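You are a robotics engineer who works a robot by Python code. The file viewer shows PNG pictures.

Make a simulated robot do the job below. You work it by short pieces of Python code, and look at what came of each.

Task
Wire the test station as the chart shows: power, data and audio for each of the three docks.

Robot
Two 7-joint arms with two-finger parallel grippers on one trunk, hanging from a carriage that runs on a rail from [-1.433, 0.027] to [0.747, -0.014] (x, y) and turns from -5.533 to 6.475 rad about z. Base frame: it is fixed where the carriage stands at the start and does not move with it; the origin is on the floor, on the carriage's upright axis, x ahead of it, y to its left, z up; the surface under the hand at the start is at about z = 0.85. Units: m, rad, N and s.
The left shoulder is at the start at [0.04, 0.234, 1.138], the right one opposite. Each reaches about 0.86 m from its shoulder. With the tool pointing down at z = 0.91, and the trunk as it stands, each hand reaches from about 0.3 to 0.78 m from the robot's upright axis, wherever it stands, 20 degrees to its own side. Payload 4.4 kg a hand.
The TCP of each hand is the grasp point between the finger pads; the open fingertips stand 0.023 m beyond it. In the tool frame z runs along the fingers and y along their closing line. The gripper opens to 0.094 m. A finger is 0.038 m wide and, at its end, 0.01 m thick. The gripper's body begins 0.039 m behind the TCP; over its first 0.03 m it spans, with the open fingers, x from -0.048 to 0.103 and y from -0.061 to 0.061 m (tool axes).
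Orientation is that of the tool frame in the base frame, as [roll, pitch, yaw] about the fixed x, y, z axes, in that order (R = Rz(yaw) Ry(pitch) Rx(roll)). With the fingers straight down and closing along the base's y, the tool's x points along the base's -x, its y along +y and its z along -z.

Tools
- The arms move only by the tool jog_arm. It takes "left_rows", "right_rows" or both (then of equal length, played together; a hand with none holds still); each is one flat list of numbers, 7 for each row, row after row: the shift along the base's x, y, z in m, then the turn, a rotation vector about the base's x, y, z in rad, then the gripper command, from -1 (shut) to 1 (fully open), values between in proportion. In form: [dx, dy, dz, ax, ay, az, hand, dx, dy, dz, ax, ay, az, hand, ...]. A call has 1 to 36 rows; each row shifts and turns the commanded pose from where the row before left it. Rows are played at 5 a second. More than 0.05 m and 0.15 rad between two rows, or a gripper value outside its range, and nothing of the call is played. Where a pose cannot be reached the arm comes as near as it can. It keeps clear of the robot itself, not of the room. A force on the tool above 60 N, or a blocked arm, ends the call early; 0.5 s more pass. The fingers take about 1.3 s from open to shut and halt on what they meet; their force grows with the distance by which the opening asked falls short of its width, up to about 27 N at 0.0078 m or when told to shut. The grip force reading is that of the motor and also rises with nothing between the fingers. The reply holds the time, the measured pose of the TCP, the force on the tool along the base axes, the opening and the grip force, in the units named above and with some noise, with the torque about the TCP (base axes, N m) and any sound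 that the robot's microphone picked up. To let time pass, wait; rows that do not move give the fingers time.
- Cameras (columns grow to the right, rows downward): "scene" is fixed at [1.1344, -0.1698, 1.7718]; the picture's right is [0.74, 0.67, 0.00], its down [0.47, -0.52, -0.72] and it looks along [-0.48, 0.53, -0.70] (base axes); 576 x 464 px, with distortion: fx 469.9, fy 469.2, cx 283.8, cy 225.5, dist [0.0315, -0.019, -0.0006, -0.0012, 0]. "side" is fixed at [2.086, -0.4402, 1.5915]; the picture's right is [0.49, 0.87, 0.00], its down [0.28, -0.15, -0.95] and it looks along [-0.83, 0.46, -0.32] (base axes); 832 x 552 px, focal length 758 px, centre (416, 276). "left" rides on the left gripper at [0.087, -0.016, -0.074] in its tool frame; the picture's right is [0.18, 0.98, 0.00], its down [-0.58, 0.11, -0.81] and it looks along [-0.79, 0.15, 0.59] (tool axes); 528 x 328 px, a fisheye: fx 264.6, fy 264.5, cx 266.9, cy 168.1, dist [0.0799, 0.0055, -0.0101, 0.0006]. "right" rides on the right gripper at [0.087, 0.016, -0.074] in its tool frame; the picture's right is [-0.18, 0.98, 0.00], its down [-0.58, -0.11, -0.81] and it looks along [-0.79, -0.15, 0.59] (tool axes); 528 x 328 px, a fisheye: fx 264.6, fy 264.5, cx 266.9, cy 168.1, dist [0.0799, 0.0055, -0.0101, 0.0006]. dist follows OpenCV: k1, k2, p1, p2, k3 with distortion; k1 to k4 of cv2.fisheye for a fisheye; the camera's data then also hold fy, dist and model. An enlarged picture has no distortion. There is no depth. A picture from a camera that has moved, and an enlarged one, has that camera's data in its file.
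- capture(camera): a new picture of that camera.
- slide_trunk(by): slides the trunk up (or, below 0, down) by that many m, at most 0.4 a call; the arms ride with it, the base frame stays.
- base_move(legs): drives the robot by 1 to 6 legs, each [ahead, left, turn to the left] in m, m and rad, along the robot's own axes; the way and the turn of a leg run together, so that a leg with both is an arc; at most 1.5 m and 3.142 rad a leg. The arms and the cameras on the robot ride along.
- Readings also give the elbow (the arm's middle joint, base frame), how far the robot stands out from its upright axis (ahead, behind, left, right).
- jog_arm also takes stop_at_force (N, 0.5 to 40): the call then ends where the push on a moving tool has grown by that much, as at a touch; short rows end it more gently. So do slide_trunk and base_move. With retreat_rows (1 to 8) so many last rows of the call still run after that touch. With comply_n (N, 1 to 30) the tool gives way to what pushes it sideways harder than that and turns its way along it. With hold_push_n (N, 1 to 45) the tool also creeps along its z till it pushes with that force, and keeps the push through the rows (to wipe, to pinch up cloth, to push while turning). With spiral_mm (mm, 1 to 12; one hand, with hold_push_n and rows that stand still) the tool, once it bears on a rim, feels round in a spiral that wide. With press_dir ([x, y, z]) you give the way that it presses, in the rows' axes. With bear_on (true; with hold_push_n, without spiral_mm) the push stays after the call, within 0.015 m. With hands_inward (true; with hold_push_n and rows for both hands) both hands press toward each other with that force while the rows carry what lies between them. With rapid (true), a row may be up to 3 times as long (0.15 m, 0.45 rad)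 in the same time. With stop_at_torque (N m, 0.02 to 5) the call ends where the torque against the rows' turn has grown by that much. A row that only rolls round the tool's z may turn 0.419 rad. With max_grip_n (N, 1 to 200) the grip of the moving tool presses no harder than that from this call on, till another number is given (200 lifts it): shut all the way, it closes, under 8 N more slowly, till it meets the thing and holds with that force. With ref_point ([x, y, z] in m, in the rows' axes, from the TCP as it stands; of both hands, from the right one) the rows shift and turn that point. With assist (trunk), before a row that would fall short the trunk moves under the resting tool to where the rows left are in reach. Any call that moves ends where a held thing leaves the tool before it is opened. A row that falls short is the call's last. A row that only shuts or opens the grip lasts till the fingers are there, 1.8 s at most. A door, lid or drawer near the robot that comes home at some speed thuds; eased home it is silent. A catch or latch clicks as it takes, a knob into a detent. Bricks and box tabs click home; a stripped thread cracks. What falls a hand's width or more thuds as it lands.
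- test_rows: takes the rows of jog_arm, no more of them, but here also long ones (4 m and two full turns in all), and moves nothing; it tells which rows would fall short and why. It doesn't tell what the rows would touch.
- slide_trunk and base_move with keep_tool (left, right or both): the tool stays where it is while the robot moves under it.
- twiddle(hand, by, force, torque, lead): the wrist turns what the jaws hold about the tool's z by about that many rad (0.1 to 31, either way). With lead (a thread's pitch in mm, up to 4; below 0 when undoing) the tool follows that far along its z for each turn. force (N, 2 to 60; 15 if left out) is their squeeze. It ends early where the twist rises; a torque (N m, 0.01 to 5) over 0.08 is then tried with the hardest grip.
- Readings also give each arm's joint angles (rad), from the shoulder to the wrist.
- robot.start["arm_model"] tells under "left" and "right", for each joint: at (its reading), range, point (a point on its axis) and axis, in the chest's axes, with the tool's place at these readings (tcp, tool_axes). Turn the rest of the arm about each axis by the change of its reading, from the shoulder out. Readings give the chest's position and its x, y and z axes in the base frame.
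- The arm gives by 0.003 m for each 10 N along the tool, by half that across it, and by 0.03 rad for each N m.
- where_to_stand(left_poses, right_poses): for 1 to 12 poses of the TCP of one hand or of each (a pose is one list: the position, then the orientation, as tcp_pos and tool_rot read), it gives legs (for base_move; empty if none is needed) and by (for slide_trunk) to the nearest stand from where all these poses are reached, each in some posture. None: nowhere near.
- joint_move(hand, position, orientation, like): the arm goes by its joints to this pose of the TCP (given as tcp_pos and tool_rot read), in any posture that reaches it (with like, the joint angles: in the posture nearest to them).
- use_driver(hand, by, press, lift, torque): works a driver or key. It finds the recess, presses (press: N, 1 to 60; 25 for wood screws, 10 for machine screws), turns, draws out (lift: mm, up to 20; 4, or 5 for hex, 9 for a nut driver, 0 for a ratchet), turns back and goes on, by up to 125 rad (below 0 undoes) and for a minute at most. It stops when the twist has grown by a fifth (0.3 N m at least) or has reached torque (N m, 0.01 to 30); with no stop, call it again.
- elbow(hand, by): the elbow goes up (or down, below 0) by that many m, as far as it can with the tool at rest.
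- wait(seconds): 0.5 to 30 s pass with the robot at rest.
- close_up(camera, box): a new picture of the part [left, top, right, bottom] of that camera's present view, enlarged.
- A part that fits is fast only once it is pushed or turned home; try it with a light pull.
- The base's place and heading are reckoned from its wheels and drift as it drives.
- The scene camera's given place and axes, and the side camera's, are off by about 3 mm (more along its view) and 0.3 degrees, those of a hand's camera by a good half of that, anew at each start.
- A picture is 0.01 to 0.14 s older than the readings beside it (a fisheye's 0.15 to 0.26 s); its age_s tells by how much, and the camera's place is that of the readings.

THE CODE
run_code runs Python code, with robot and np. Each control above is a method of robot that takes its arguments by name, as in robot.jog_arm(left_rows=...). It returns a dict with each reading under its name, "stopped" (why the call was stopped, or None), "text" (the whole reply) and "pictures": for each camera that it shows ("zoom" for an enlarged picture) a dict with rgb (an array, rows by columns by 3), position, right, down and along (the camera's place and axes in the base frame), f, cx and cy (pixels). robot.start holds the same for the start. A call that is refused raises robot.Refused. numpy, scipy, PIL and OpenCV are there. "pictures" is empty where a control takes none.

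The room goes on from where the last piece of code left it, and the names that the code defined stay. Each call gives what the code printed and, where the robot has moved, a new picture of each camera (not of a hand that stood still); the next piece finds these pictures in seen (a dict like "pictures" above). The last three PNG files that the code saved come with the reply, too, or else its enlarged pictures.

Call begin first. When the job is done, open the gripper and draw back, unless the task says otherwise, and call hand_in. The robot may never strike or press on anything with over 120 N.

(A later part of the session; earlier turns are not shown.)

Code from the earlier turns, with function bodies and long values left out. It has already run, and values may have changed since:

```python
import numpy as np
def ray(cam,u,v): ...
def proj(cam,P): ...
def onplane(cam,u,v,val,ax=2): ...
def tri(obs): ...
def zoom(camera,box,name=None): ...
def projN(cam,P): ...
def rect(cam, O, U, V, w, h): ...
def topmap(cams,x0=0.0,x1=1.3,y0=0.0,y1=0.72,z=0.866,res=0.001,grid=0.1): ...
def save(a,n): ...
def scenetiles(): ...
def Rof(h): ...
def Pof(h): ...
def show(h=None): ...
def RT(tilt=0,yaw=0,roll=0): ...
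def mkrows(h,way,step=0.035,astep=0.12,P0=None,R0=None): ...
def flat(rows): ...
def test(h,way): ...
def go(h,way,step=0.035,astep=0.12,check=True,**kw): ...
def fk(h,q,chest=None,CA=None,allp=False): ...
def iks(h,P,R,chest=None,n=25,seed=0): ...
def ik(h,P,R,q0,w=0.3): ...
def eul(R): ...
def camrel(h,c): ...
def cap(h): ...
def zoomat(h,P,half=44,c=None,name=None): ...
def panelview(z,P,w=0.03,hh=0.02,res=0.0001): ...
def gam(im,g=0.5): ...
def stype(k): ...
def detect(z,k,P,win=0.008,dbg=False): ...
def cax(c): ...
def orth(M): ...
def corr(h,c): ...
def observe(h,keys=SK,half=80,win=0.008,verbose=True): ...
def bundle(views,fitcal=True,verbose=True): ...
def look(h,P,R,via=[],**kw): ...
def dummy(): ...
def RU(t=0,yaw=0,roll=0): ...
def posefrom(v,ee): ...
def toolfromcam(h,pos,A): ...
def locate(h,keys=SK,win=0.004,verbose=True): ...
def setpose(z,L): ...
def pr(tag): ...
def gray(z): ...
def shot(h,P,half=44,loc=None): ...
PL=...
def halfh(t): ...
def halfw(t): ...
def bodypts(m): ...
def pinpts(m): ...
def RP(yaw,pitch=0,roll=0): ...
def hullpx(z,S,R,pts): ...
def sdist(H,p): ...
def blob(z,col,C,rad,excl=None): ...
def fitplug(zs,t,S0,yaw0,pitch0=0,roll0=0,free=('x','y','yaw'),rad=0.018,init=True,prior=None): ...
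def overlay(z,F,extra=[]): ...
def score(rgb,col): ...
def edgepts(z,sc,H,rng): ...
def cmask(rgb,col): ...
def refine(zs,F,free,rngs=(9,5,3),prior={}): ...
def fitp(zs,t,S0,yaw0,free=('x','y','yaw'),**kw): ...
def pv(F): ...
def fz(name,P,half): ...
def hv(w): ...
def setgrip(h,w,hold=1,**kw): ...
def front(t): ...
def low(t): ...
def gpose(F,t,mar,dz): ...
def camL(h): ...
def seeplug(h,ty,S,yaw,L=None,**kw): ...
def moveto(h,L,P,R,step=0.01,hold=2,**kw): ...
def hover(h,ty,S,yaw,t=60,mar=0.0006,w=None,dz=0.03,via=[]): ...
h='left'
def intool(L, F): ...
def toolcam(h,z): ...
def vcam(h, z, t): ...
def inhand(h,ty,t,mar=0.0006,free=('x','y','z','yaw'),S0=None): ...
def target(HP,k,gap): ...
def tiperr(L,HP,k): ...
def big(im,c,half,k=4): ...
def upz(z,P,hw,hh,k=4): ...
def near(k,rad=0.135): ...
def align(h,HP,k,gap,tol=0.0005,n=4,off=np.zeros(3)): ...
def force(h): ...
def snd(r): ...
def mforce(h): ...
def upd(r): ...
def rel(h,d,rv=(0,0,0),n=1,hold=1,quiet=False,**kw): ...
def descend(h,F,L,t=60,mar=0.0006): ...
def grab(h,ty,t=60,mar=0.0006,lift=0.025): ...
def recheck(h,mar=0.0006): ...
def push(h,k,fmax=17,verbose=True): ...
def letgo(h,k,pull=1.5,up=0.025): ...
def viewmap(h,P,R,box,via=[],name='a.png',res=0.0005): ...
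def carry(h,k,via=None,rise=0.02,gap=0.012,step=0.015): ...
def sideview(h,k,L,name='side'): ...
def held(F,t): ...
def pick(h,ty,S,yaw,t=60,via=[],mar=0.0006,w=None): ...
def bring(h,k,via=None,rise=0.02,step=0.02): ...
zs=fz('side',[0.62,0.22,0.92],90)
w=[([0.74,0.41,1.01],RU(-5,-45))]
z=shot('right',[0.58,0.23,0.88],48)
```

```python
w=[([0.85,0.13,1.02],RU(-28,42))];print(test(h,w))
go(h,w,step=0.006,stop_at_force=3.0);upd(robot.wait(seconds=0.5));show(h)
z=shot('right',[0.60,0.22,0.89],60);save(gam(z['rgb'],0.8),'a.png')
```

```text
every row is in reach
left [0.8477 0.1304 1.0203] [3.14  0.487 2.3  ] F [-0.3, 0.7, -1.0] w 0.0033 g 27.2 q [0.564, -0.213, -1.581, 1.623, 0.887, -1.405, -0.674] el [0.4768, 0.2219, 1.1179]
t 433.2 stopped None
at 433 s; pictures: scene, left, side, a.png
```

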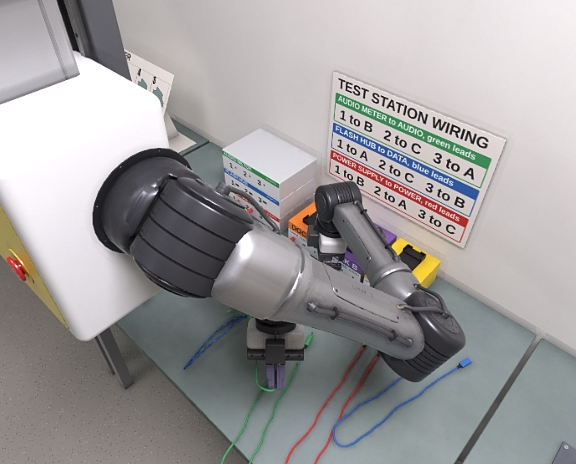

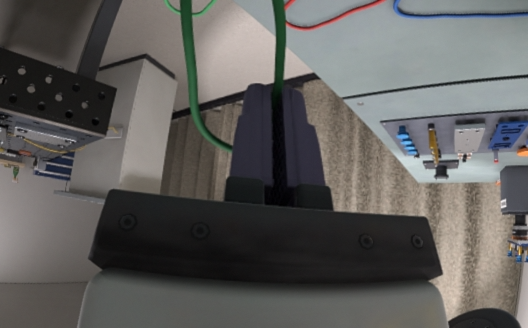

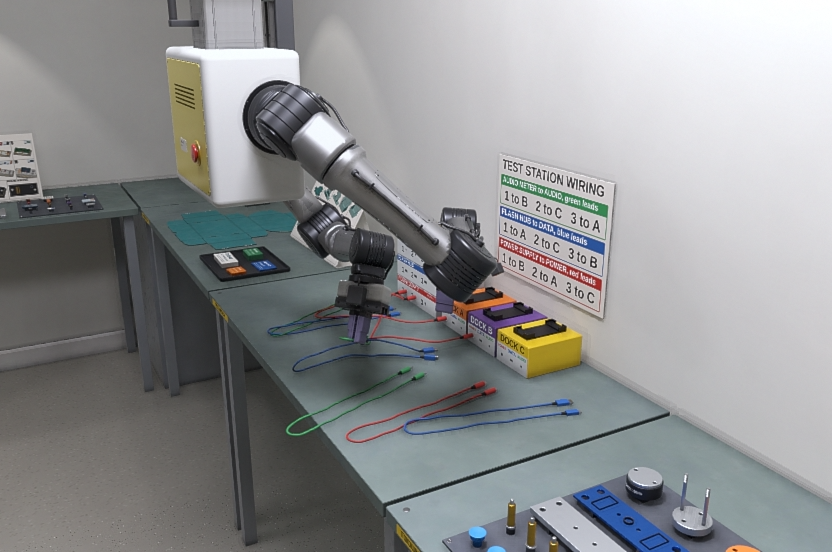

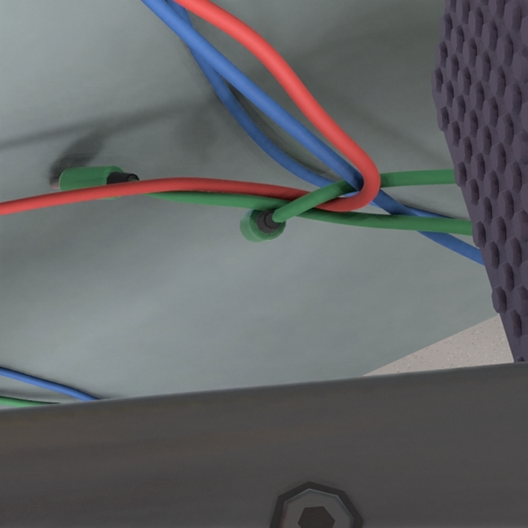

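```python
w=[([0.865,0.12,1.075],RU(-35,42))];print(test(h,w))
go(h,w,step=0.004,stop_at_force=2.8);upd(robot.wait(seconds=1));show(h)
z=shot('right',[0.63,0.22,0.92],70);save(gam(z['rgb'],0.8),'a.png')
```

```text
every row is in reach
left [0.8663 0.1199 1.0732] [-3.138  0.614  2.306] F [-0.7, 0.5, 0.0] w 0.0033 g 27.0 q [0.613, -0.251, -1.546, 1.681, 0.998, -1.375, -0.614] el [0.4893, 0.235, 1.1312]
t 438.3 stopped None
at 438 s; pictures: scene, left, side, a.png
```

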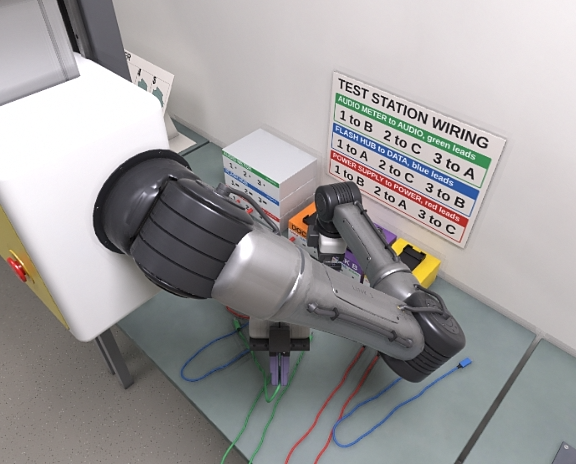

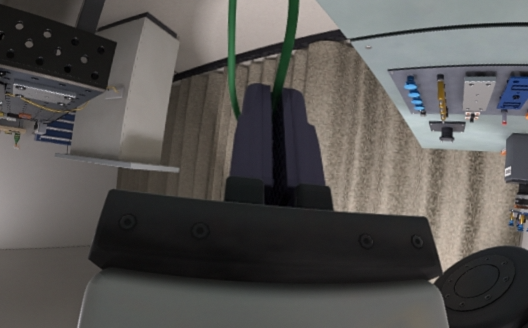

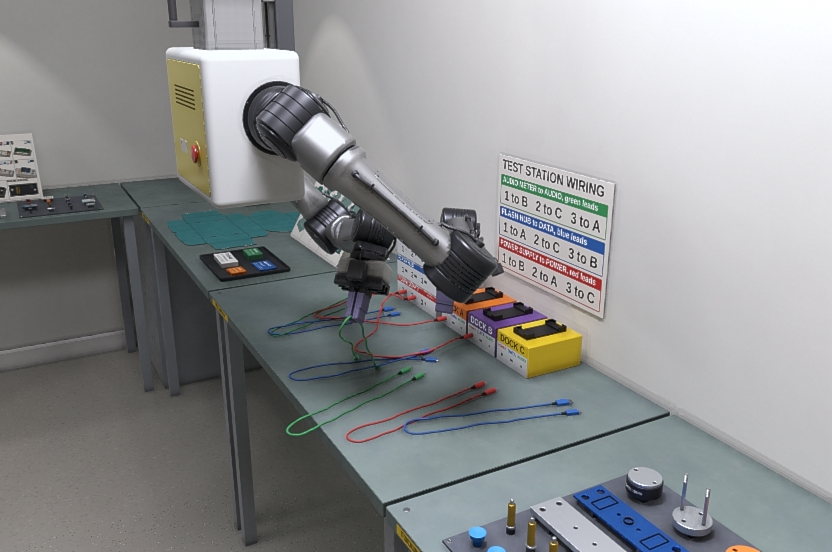

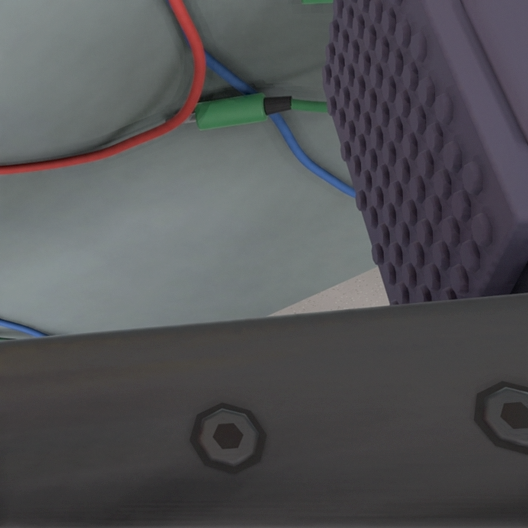

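```python
zs=fz('side',[0.72,0.22,0.92],100);save(zs['rgb'],'a.png')
c=corr('right',cap('right'));save(topmap([c],0.45,0.95,0.05,0.52,0.854,0.0006,0.05),'b.png')
w=[([0.90,0.44,1.08],RU(20,-30)),([1.05,0.45,1.15],RU(40)),([1.15,0.42,1.28],RU(55))];go('right',w);show()
```

```text
left [0.8663 0.1201 1.0732] [-3.138  0.614  2.306] F [1.0, -0.4, 0.1] w 0.0033 g 26.9 q [0.613, -0.251, -1.545, 1.682, 1.0, -1.377, -0.613] el [0.4917, 0.2332, 1.1315]
right [1.1492 0.4205 1.2816] [-3.138 -0.962  1.572] F [0.4, -0.1, 0.7] w 0.0942 g 0.0 q [0.812, 1.84, -1.108, 2.075, 0.958, -0.363, -2.374] el [1.2007, -0.02, 1.4819]
t 442.1 stopped None
at 442 s; pictures: scene, right, side, a.png, b.png
```

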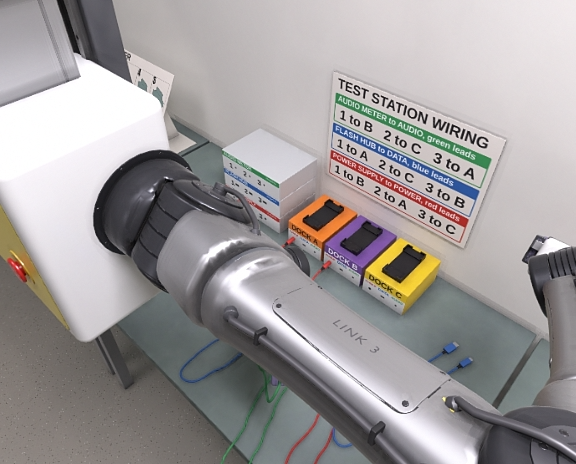

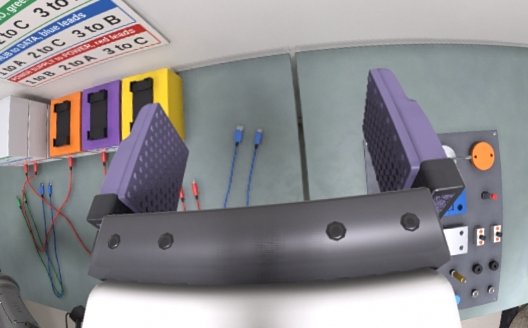

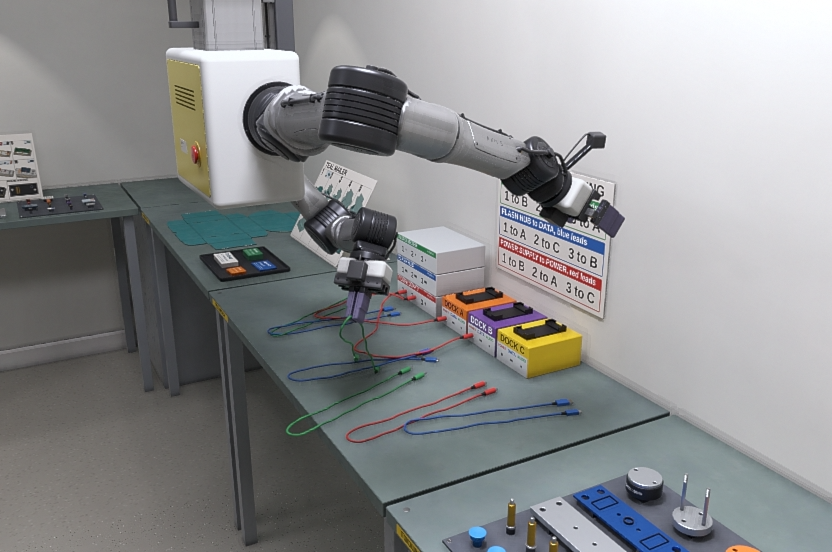

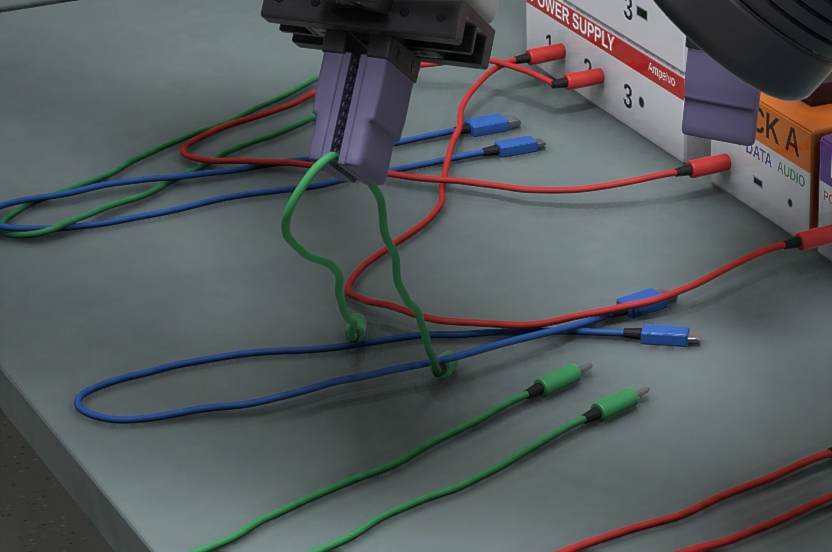

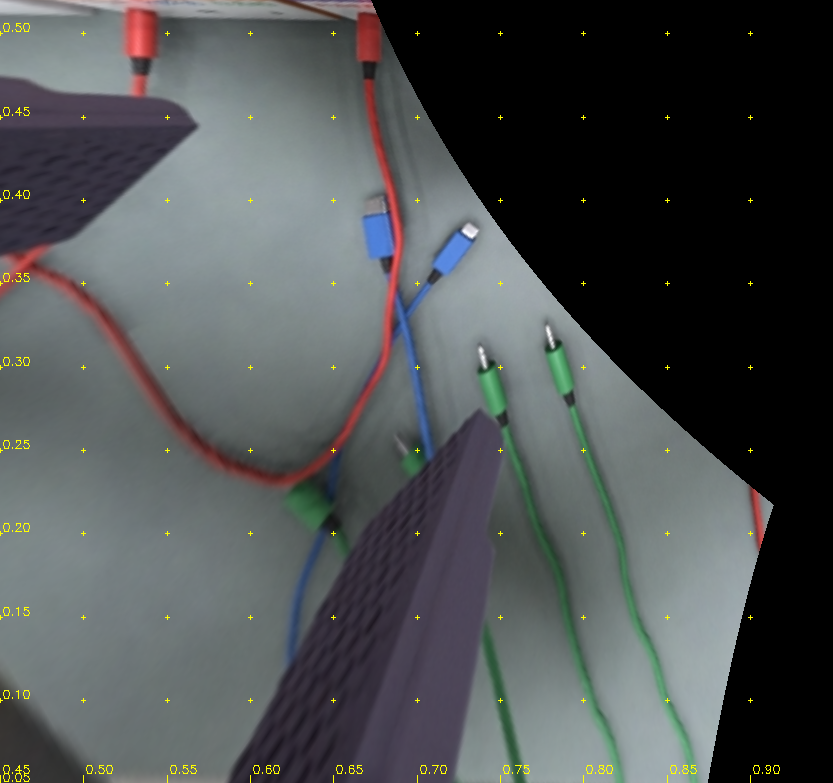

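```python
for w in ([([0.86,0.14,1.13],RU(-38,42)),([0.80,0.24,1.24],RU(-35,70))],[([0.85,0.17,1.14],RU(-38,50)),([0.78,0.28,1.25],RU(-35,80))]):
    t=test(h,w);print(t[:200])
    if 'every' in t: go(h,w,step=0.008,stop_at_force=3);break
upd(robot.wait(seconds=1));show(h)
zs=fz('side',[0.72,0.25,1.02],150);save(zs['rgb'],'a.png')
```

```text
every row is in reach
left [0.7975 0.2415 1.2392] [-3.141  0.614  2.795] F [0.2, 0.0, 0.3] w 0.0033 g 27.1 q [0.824, -0.145, -1.173, 2.025, 1.038, -1.646, -0.093] el [0.4511, 0.3084, 1.1805]
t 452.6 stopped None
at 453 s; pictures: scene, left, side, a.png
```

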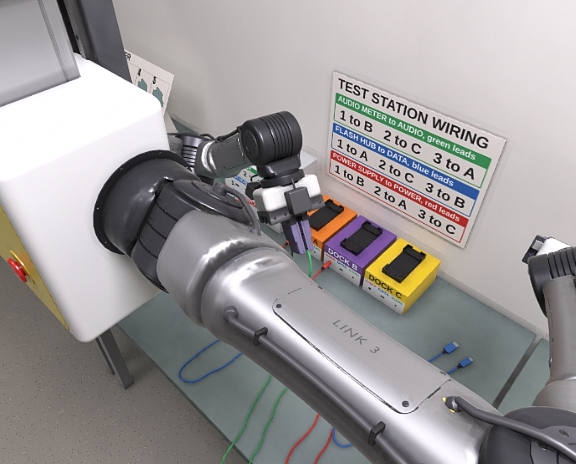

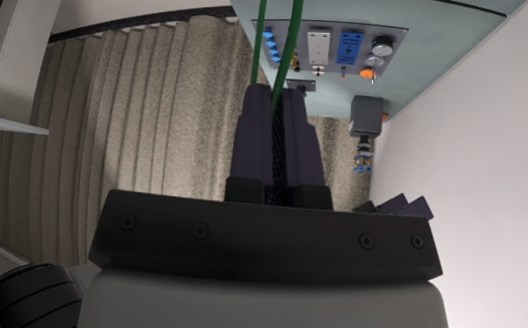

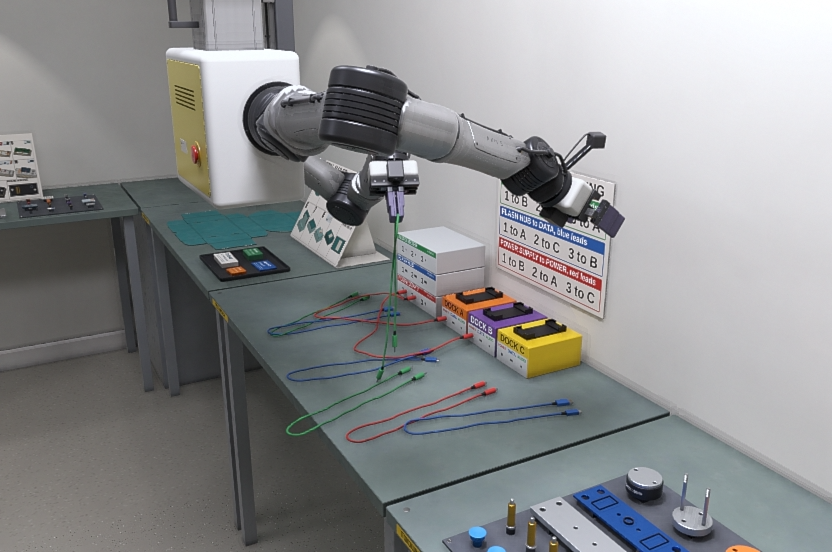

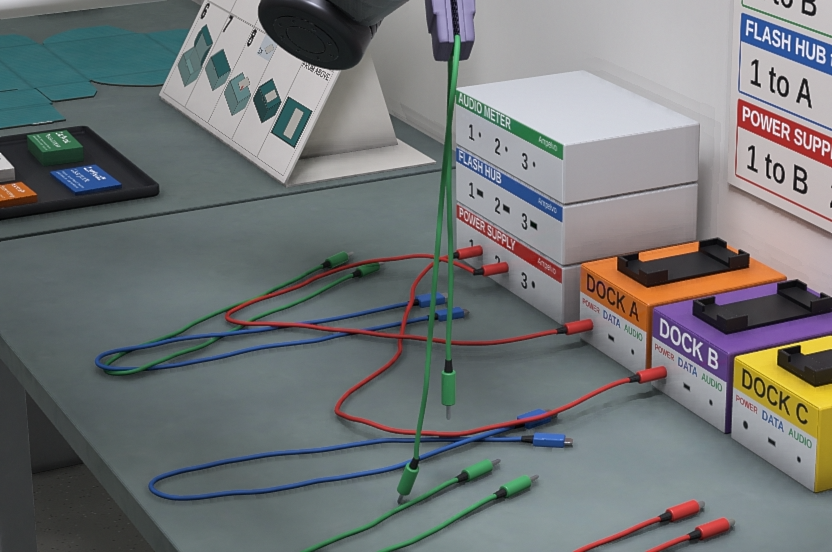

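```python
w=[([0.76,0.28,1.31],RU(-35,70)),([0.60,0.36,1.31],RU(-20,45)),([0.40,0.39,1.31],RU(-10,20)),([0.16,0.42,1.31],RU(-10,0)),([0.15,0.49,1.28],RU(-10,0))]
print(test(h,w+[([0.15,0.48,1.22],RU(-10,0)),([0.15,0.40,1.1],RU(-10,0)),([0.15,0.17,0.88],RU(0,0))])[:300])
go(h,w,step=0.012);upd(robot.wait(seconds=3));show(h)
zs=fz('side',[0.2,0.4,1.05],150);save(zs['rgb'],'a.png')
```

```text
every row is in reach
left [0.1519 0.489  1.2787] [-3.135  0.175  1.568] F [-0.9, 0.0, -0.9] w 0.0033 g 27.3 q [1.405, 1.143, -1.286, 1.611, 1.581, -1.864, -2.669] el [0.0363, 0.214, 1.3978]
t 470.4 stopped None
at 471 s; pictures: scene, left, side, a.png
```

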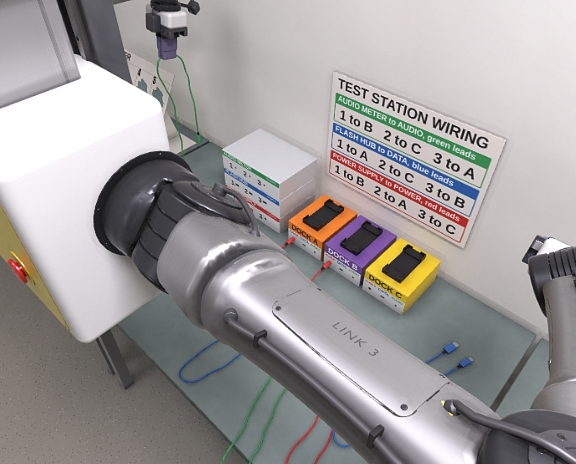

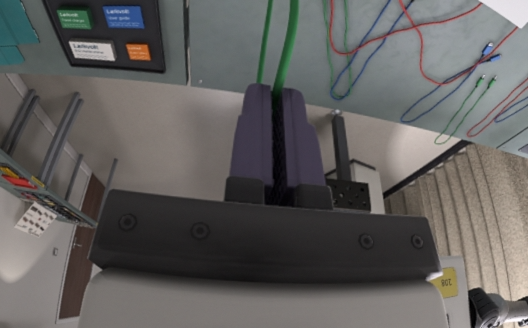

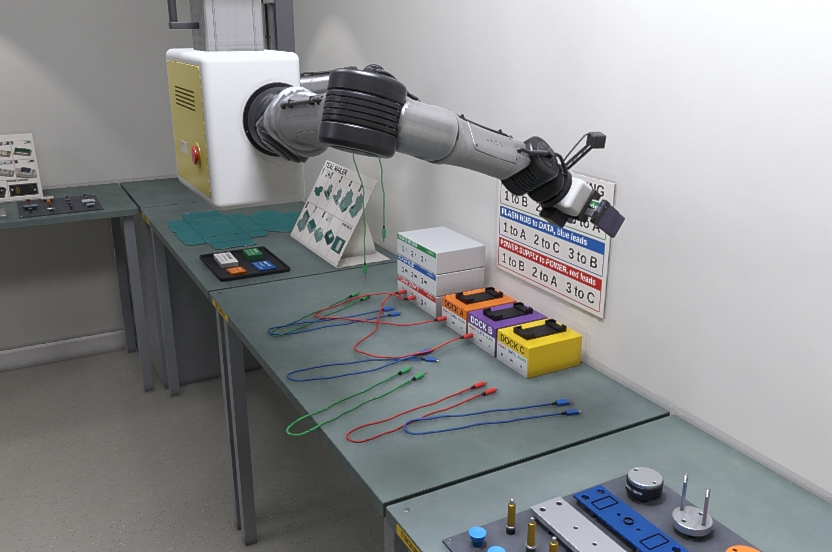

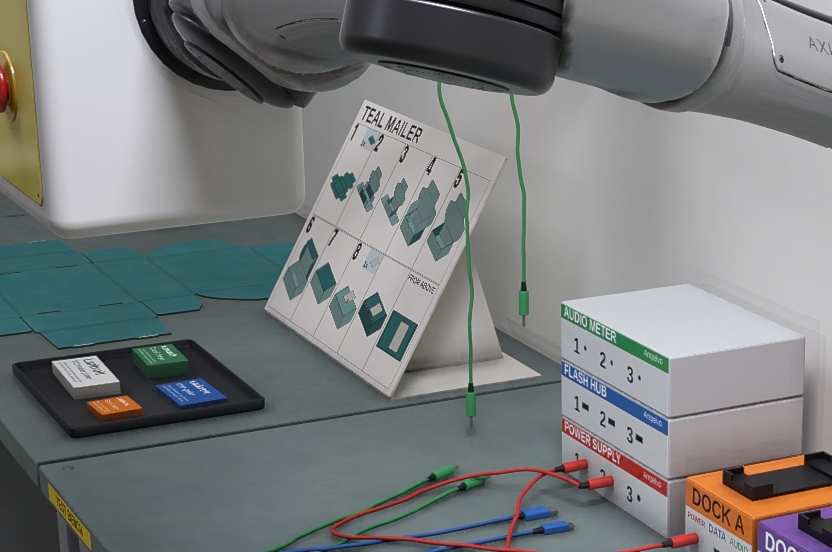

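```python
w=[([0.12,0.48,1.275],RU(-10,0)),([0.12,0.43,1.235],RU(-10,0)),([0.17,0.39,1.18],RU(-10,0)),([0.175,0.32,1.11],RU(-10,0)),([0.17,0.22,0.98],RU(-10,0)),([0.16,0.16,0.885],RU(0,0))]
t=test(h,w);print(t[:300])
go(h,w,step=0.012);upd(robot.wait(seconds=0.6));show(h)
r=rel(h,[0,0,-0.008],n=8,hold=0,stop_at_force=3,quiet=True)
setgrip(h,0.025);upd(robot.wait(seconds=0.5));rel(h,[0,0,0.08],n=5)
viewmap(h,[0.20,0.46,1.08],RU(35),(0.0,0.55,0.15,0.62),via=[([0.17,0.30,1.0],RU(15))]);
```

```text
every row is in reach
left [0.1594 0.1616 0.8846] [ 3.136 -0.004  1.57 ] F [-0.3, 0.1, -0.3] w 0.0033 g 26.5 q [0.531, 1.363, -1.798, 1.953, 0.529, -0.634, -1.955] el [0.0038, 0.0804, 1.3241]
t 482.6 stopped None
at 491 s; pictures: scene, left, side, a.png
```

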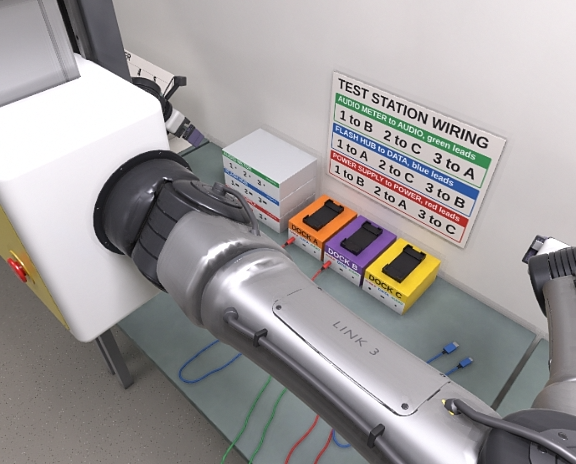

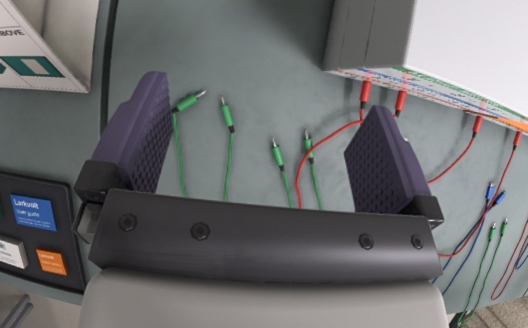

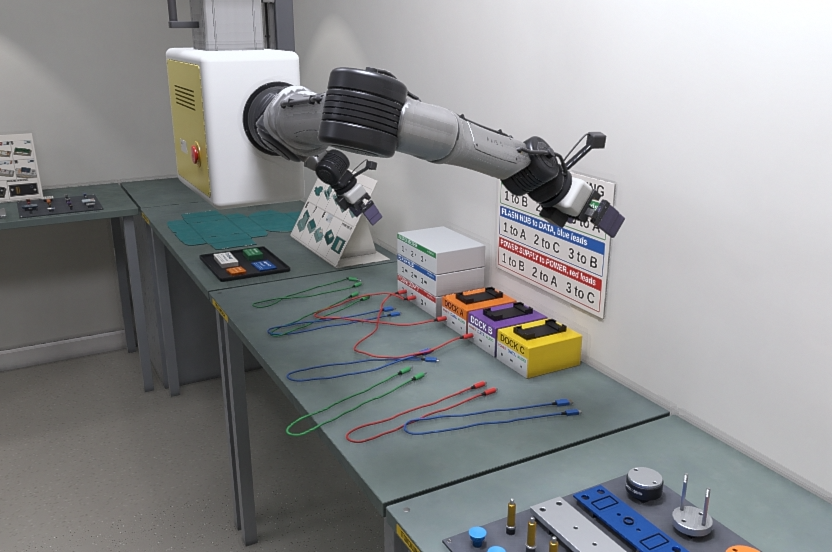

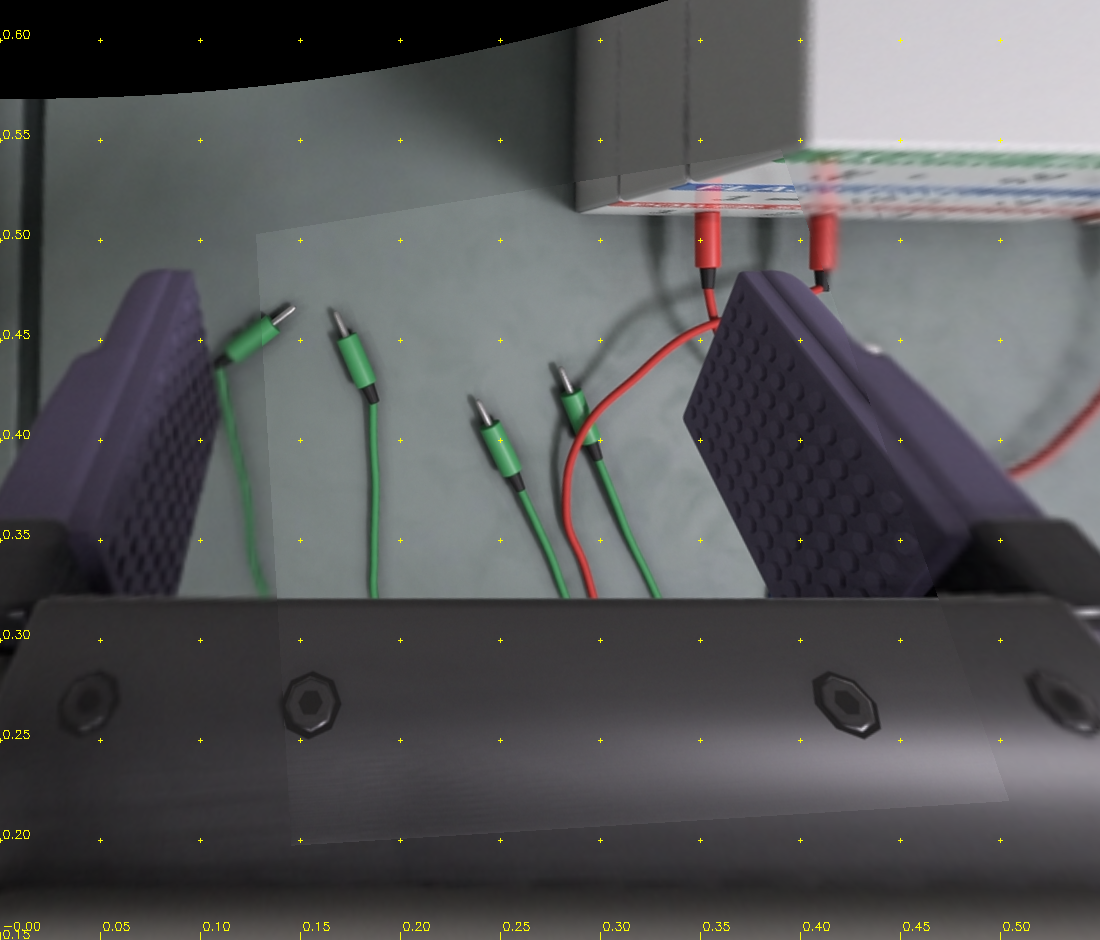

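```python
viewmap(h,[0.44,0.42,1.04],RU(35),(0.25,0.8,0.22,0.53),via=[([0.25,0.40,1.09],RU(35))],name='a.png');
viewmap(h,[0.68,0.39,1.03],RU(30),(0.45,1.0,0.15,0.53),name='b.png');
```

```text
at 497 s; pictures: scene, left, side, a.png, b.png
```

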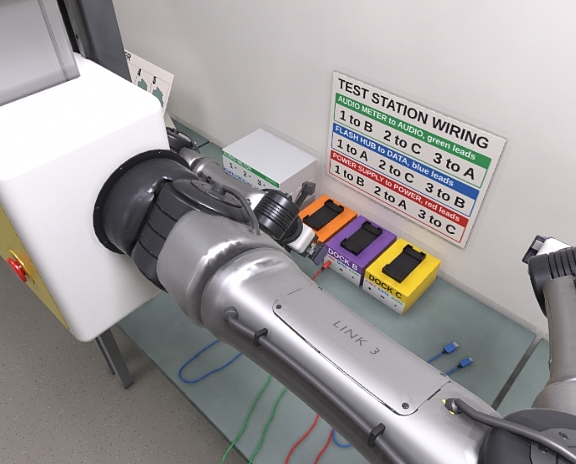

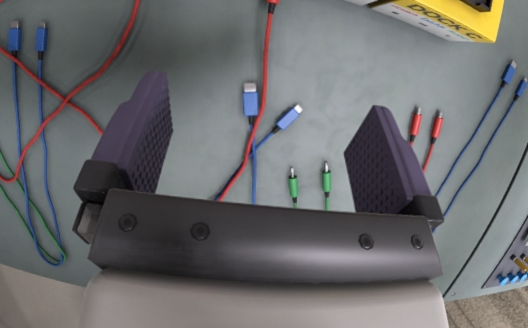

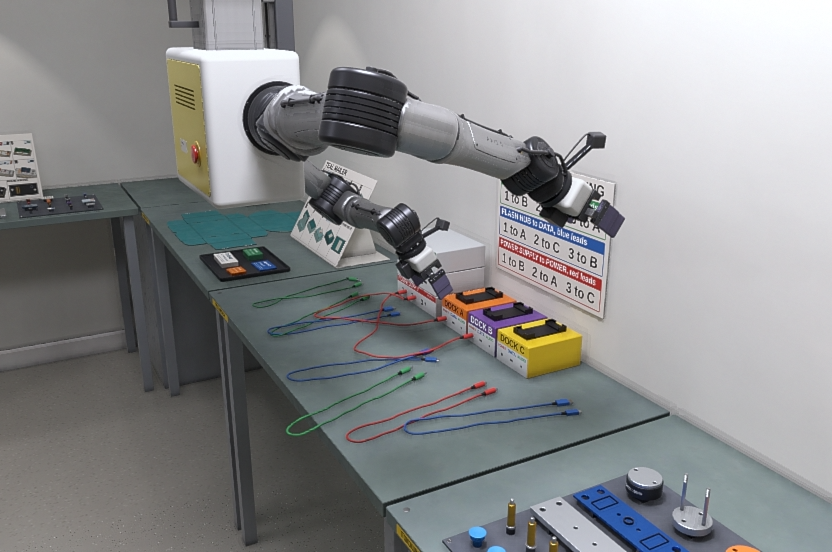

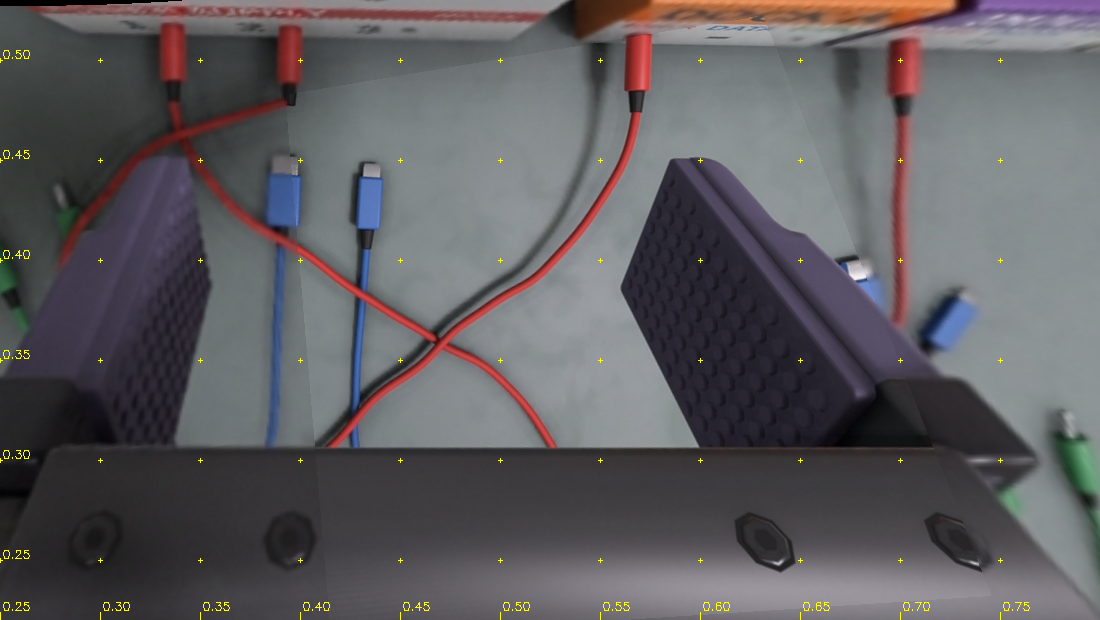

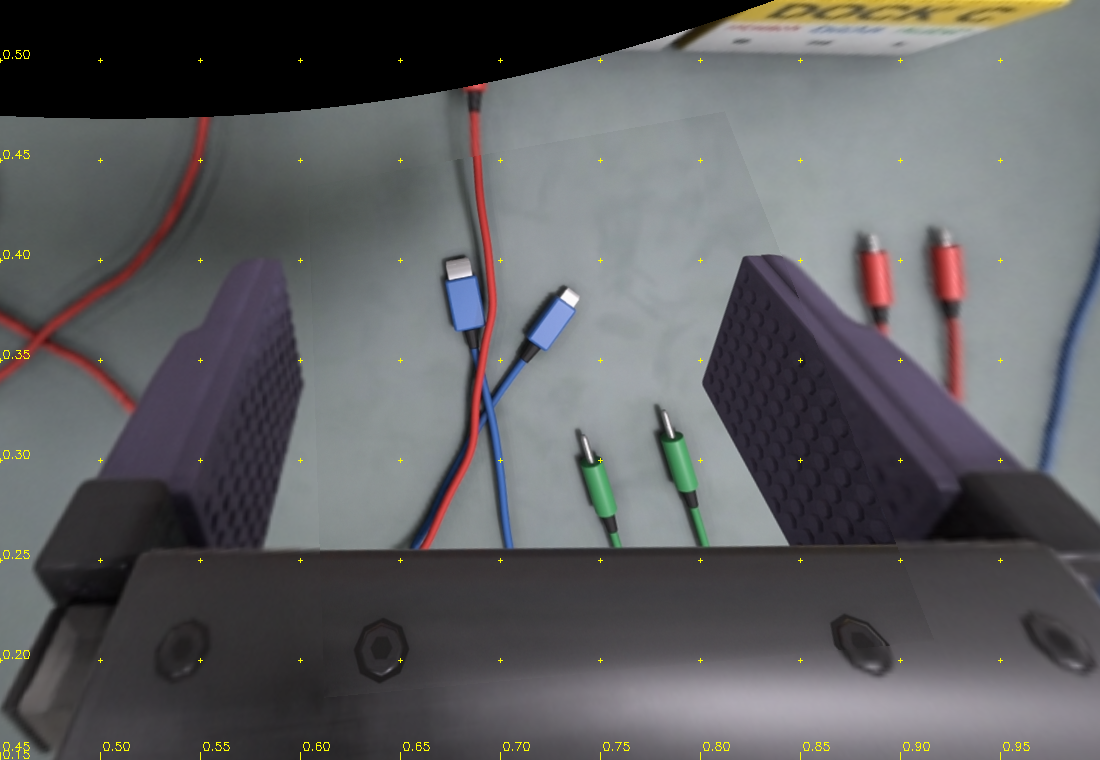

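```python
F,z,L=seeplug(h,'a',[0.743,0.303],15,free=('x','y','yaw','r','L'));print(pv(F));imG=overlay(z,F)
go(h,[([0.55,0.40,1.05],RU(40)),([0.40,0.42,1.05],RU(45))])
hr='right'
go(hr,[([1.08,0.44,1.10],RU(50)),([1.045,0.47,0.925],RU(60,-10))]);upd(robot.wait(seconds=0.6))
DV={}
for ty,S,yw in(('A',[1.034,0.509],-15),('C',[1.075,0.499],-18)):
    F,z,L=seeplug(hr,ty,S,yw,free=('x','y','yaw','w','L'));print(pv(F));DV[ty]=[(F,z)]
w=[([1.07,0.47,0.97],RU(20,-30)),([1.10,0.475,0.93],RU(-8,-100))];print(test(hr,w));go(hr,w);upd(robot.wait(seconds=0.6))
for ty in 'AC':
    F0=DV[ty][0][0];z=shot(hr,F0['S']-F0['R'][:,1]*0.01,44);F=refine([z],F0,('x','y','yaw','h'),rngs=(20,9,5,3));print(pv(F));DV[ty].append((F,z))
save(np.vstack([np.hstack([overlay(z,F) for F,z in DV[ty]]) for ty in 'AC']),'a.png');save(imG,'b.png')
```

```text
x=745.42 y=299.74 z=855.00 yaw=17.27 pitch=0.00 roll=0.00 r=5.37 L=26.35 inl 1.00 n 104
x=1034.05 y=509.23 z=854.00 yaw=-16.07 pitch=0.00 roll=0.00 L=25.79 w=15.77 h=8.00 inl 1.00 n 208
x=1075.81 y=499.77 z=853.25 yaw=-17.87 pitch=0.00 roll=0.00 L=25.29 w=11.94 h=6.50 inl 0.99 n 205
every row is in reach
x=1034.39 y=510.00 z=854.00 yaw=-16.00 pitch=0.00 roll=0.00 L=25.79 w=15.77 h=7.49 inl 0.98 n 190
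x=1075.33 y=499.66 z=853.25 yaw=-17.78 pitch=0.00 roll=0.00 L=25.29 w=11.94 h=7.57 inl 0.99 n 168
at 507 s; pictures: scene, right, left, side, a.png, b.png
```

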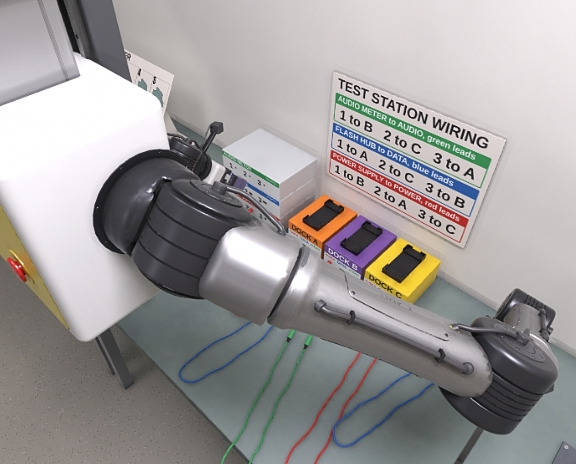

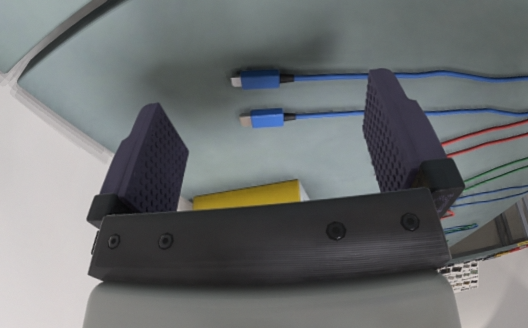

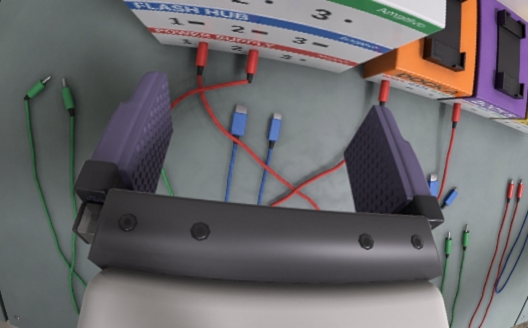

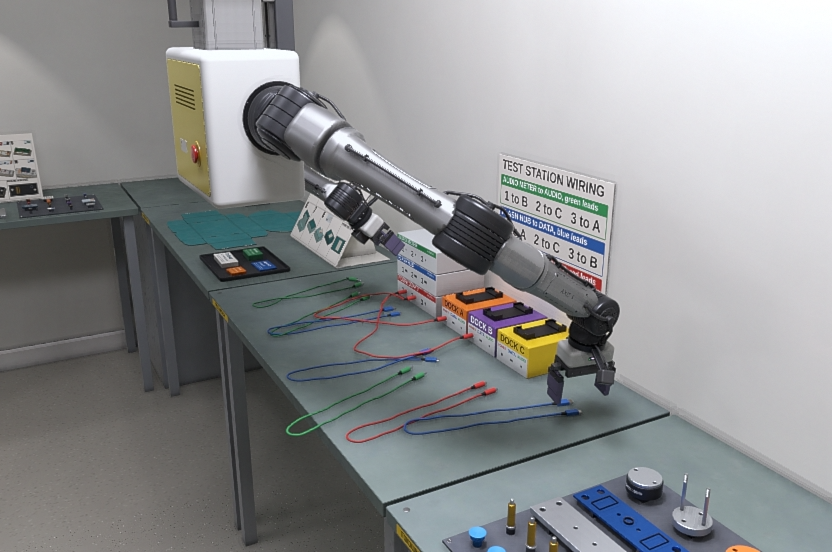

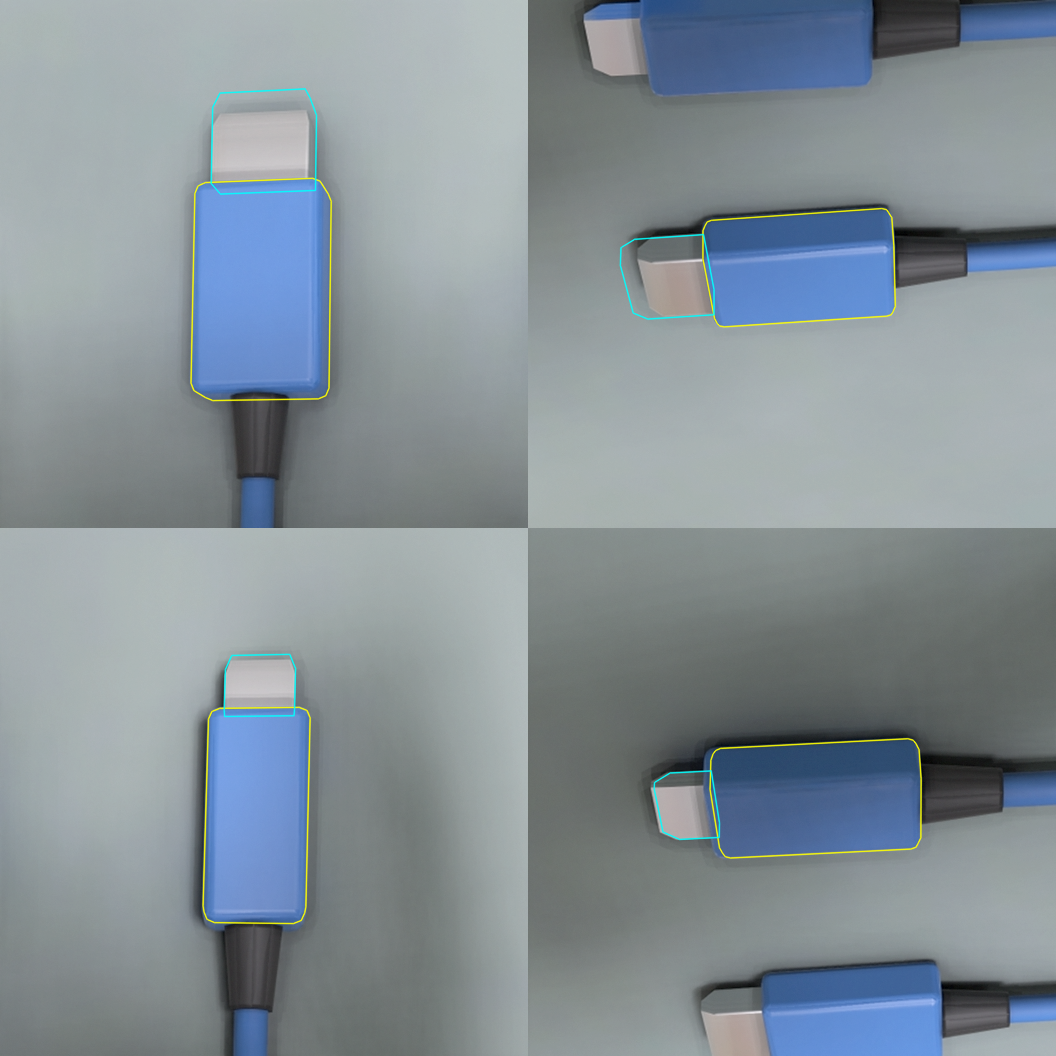

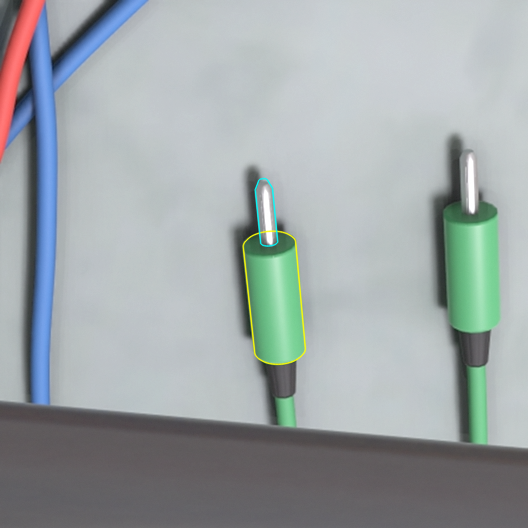

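```python
PL['A'].update(w=0.0158,h=0.0076,L=0.026,pin=0.009);PL['C'].update(w=0.0119,h=0.0076,L=0.026,pin=0.0066);PL['a'].update(r=0.00545,L=0.026,pin=0.014)
PL['p'].update(pin=0.0093)
PARKR=[([1.15,0.42,1.28],RU(55))]
go(hr,[([1.08,0.46,1.0],RU(15,-40)),([1.08,0.44,1.10],RU(50))]+PARKR)
pick(h,'C',[0.435,0.442],-2,t=60)
```

```text
x=436.48 y=441.30 z=853.80 yaw=-4.03 pitch=0.00 roll=0.00 L=26.00 w=11.90 h=7.60 inl 0.99 n 207
  low x=436.36 y=441.74 z=853.80 yaw=-3.91 pitch=0.00 roll=0.00 L=26.00 w=11.90 h=7.60 inl 1.00 n 243 [  1.46  31.04 -26.8 ] 0.02
  low x=436.55 y=443.04 z=853.80 yaw=-4.03 pitch=0.00 roll=0.00 L=26.00 w=11.90 h=7.60 inl 0.98 n 245 [ -0.2   30.76 -26.28] -0.05
  low x=435.79 y=440.61 z=853.80 yaw=-3.95 pitch=0.00 roll=0.00 L=26.00 w=11.90 h=7.60 inl 0.97 n 244 [ -0.35  29.4  -26.2 ] -0.04
  touch True corner over table -0.6 mm F [-0.9979 -0.1187  0.5   ] x=0.70 y=29.76 z=-24.15 yaw=0.00 pitch=0.00 roll=0.00 L=26.00 w=11.90 h=7.60 inl 0.98 n 246
  grip 0.0109 26.9 [ 0.2887  0.6055 -0.6   ]
  closed x=0.45 y=29.83 z=-24.15 yaw=-0.28 pitch=0.00 roll=0.00 L=26.00 w=11.90 h=7.60 inl 0.85 n 131
  lifted x=0.44 y=29.83 z=-24.15 yaw=-0.35 pitch=0.00 roll=0.00 L=26.00 w=11.90 h=7.60 inl 0.86 n 132 [-1.3092  0.4755 -1.1   ]
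at 523 s; pictures: scene, right, left, side, a.png
```

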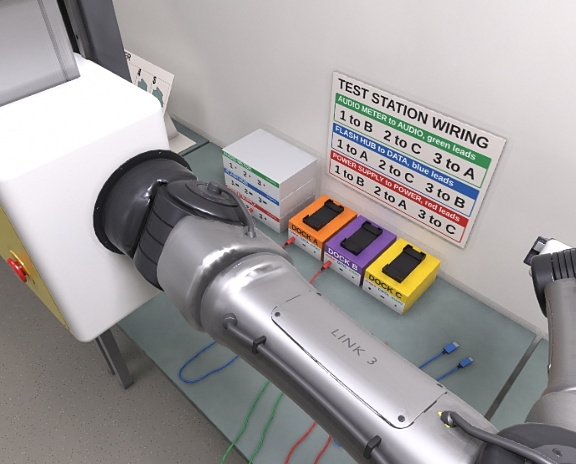

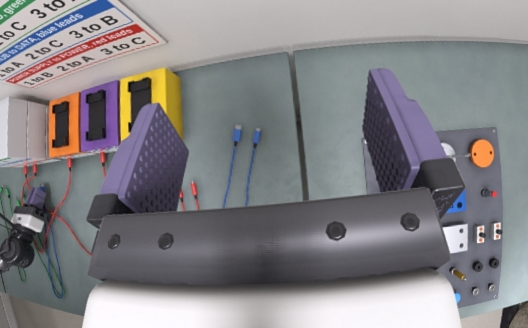

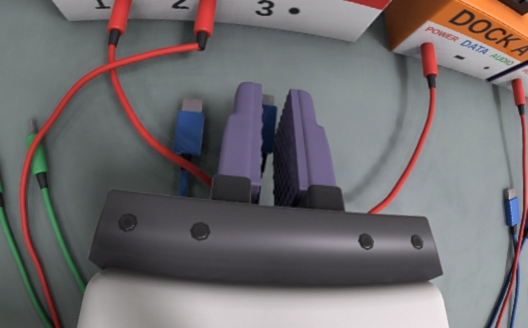

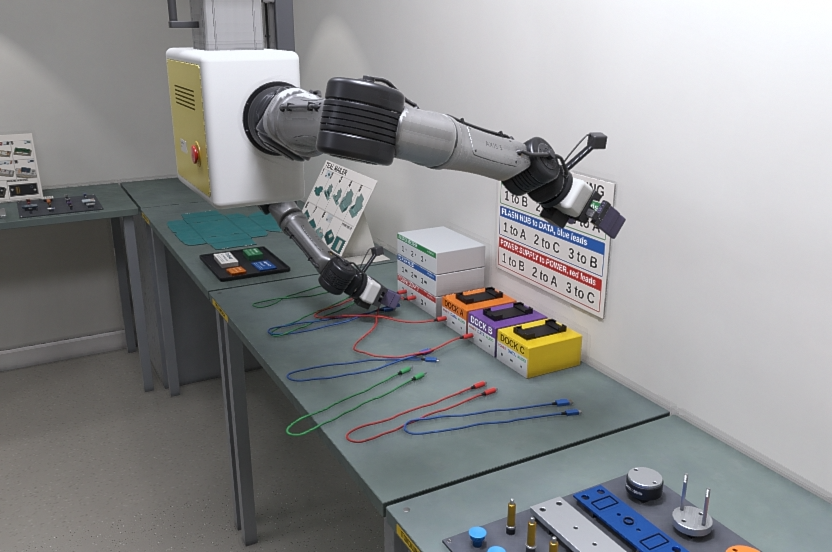

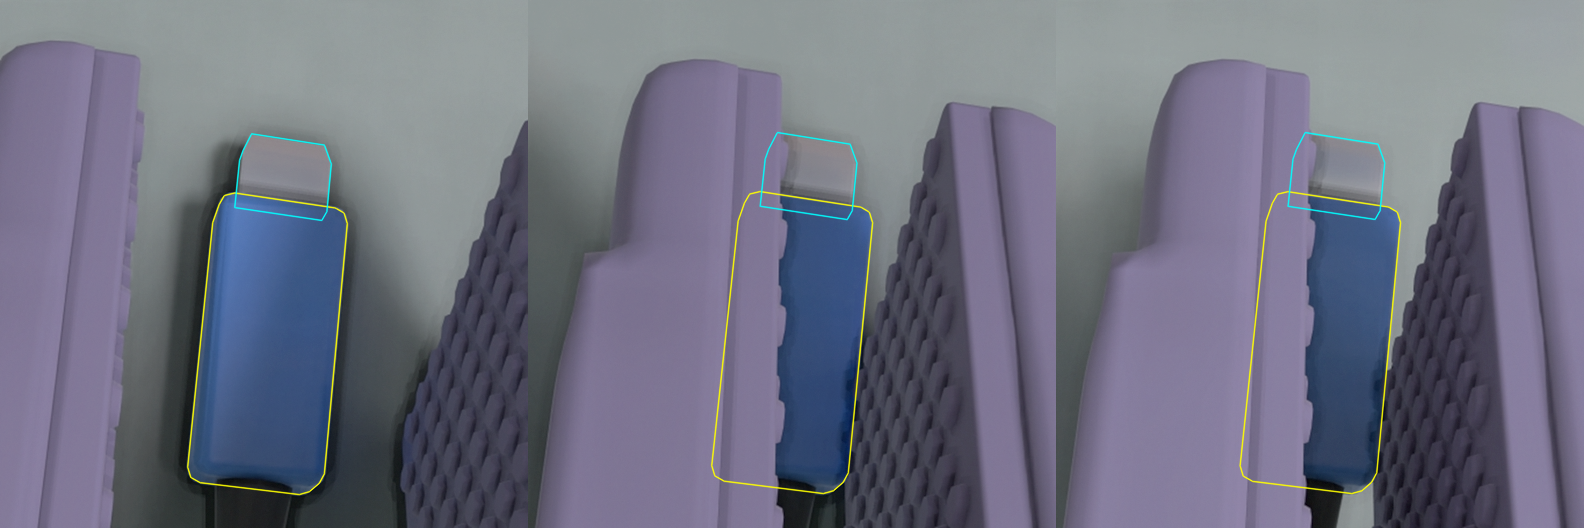

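```python
bring(h,'Ad',via=[([0.45,0.425,0.94],RU(60,-3)),([0.60,0.43,0.94],RU(60,-2))],step=0.015)
```

```text
carried [-0.9961 -0.2187 -0.2   ] 0.0109
  recheck [-0.08 -0.13  0.  ] -0.49 0.8931297709923665
  align 3 [  0.14 -12.12  -0.71] [-0.19 -0.1   0.39]
  align 3 [-0.55 -2.82  1.07] [-0.32 -0.05 -0.25]
  align 3 [-0.18 -3.9  -0.37] [ 0.04 -0.11  0.07]
at 536 s; pictures: scene, left, side, b.png
```

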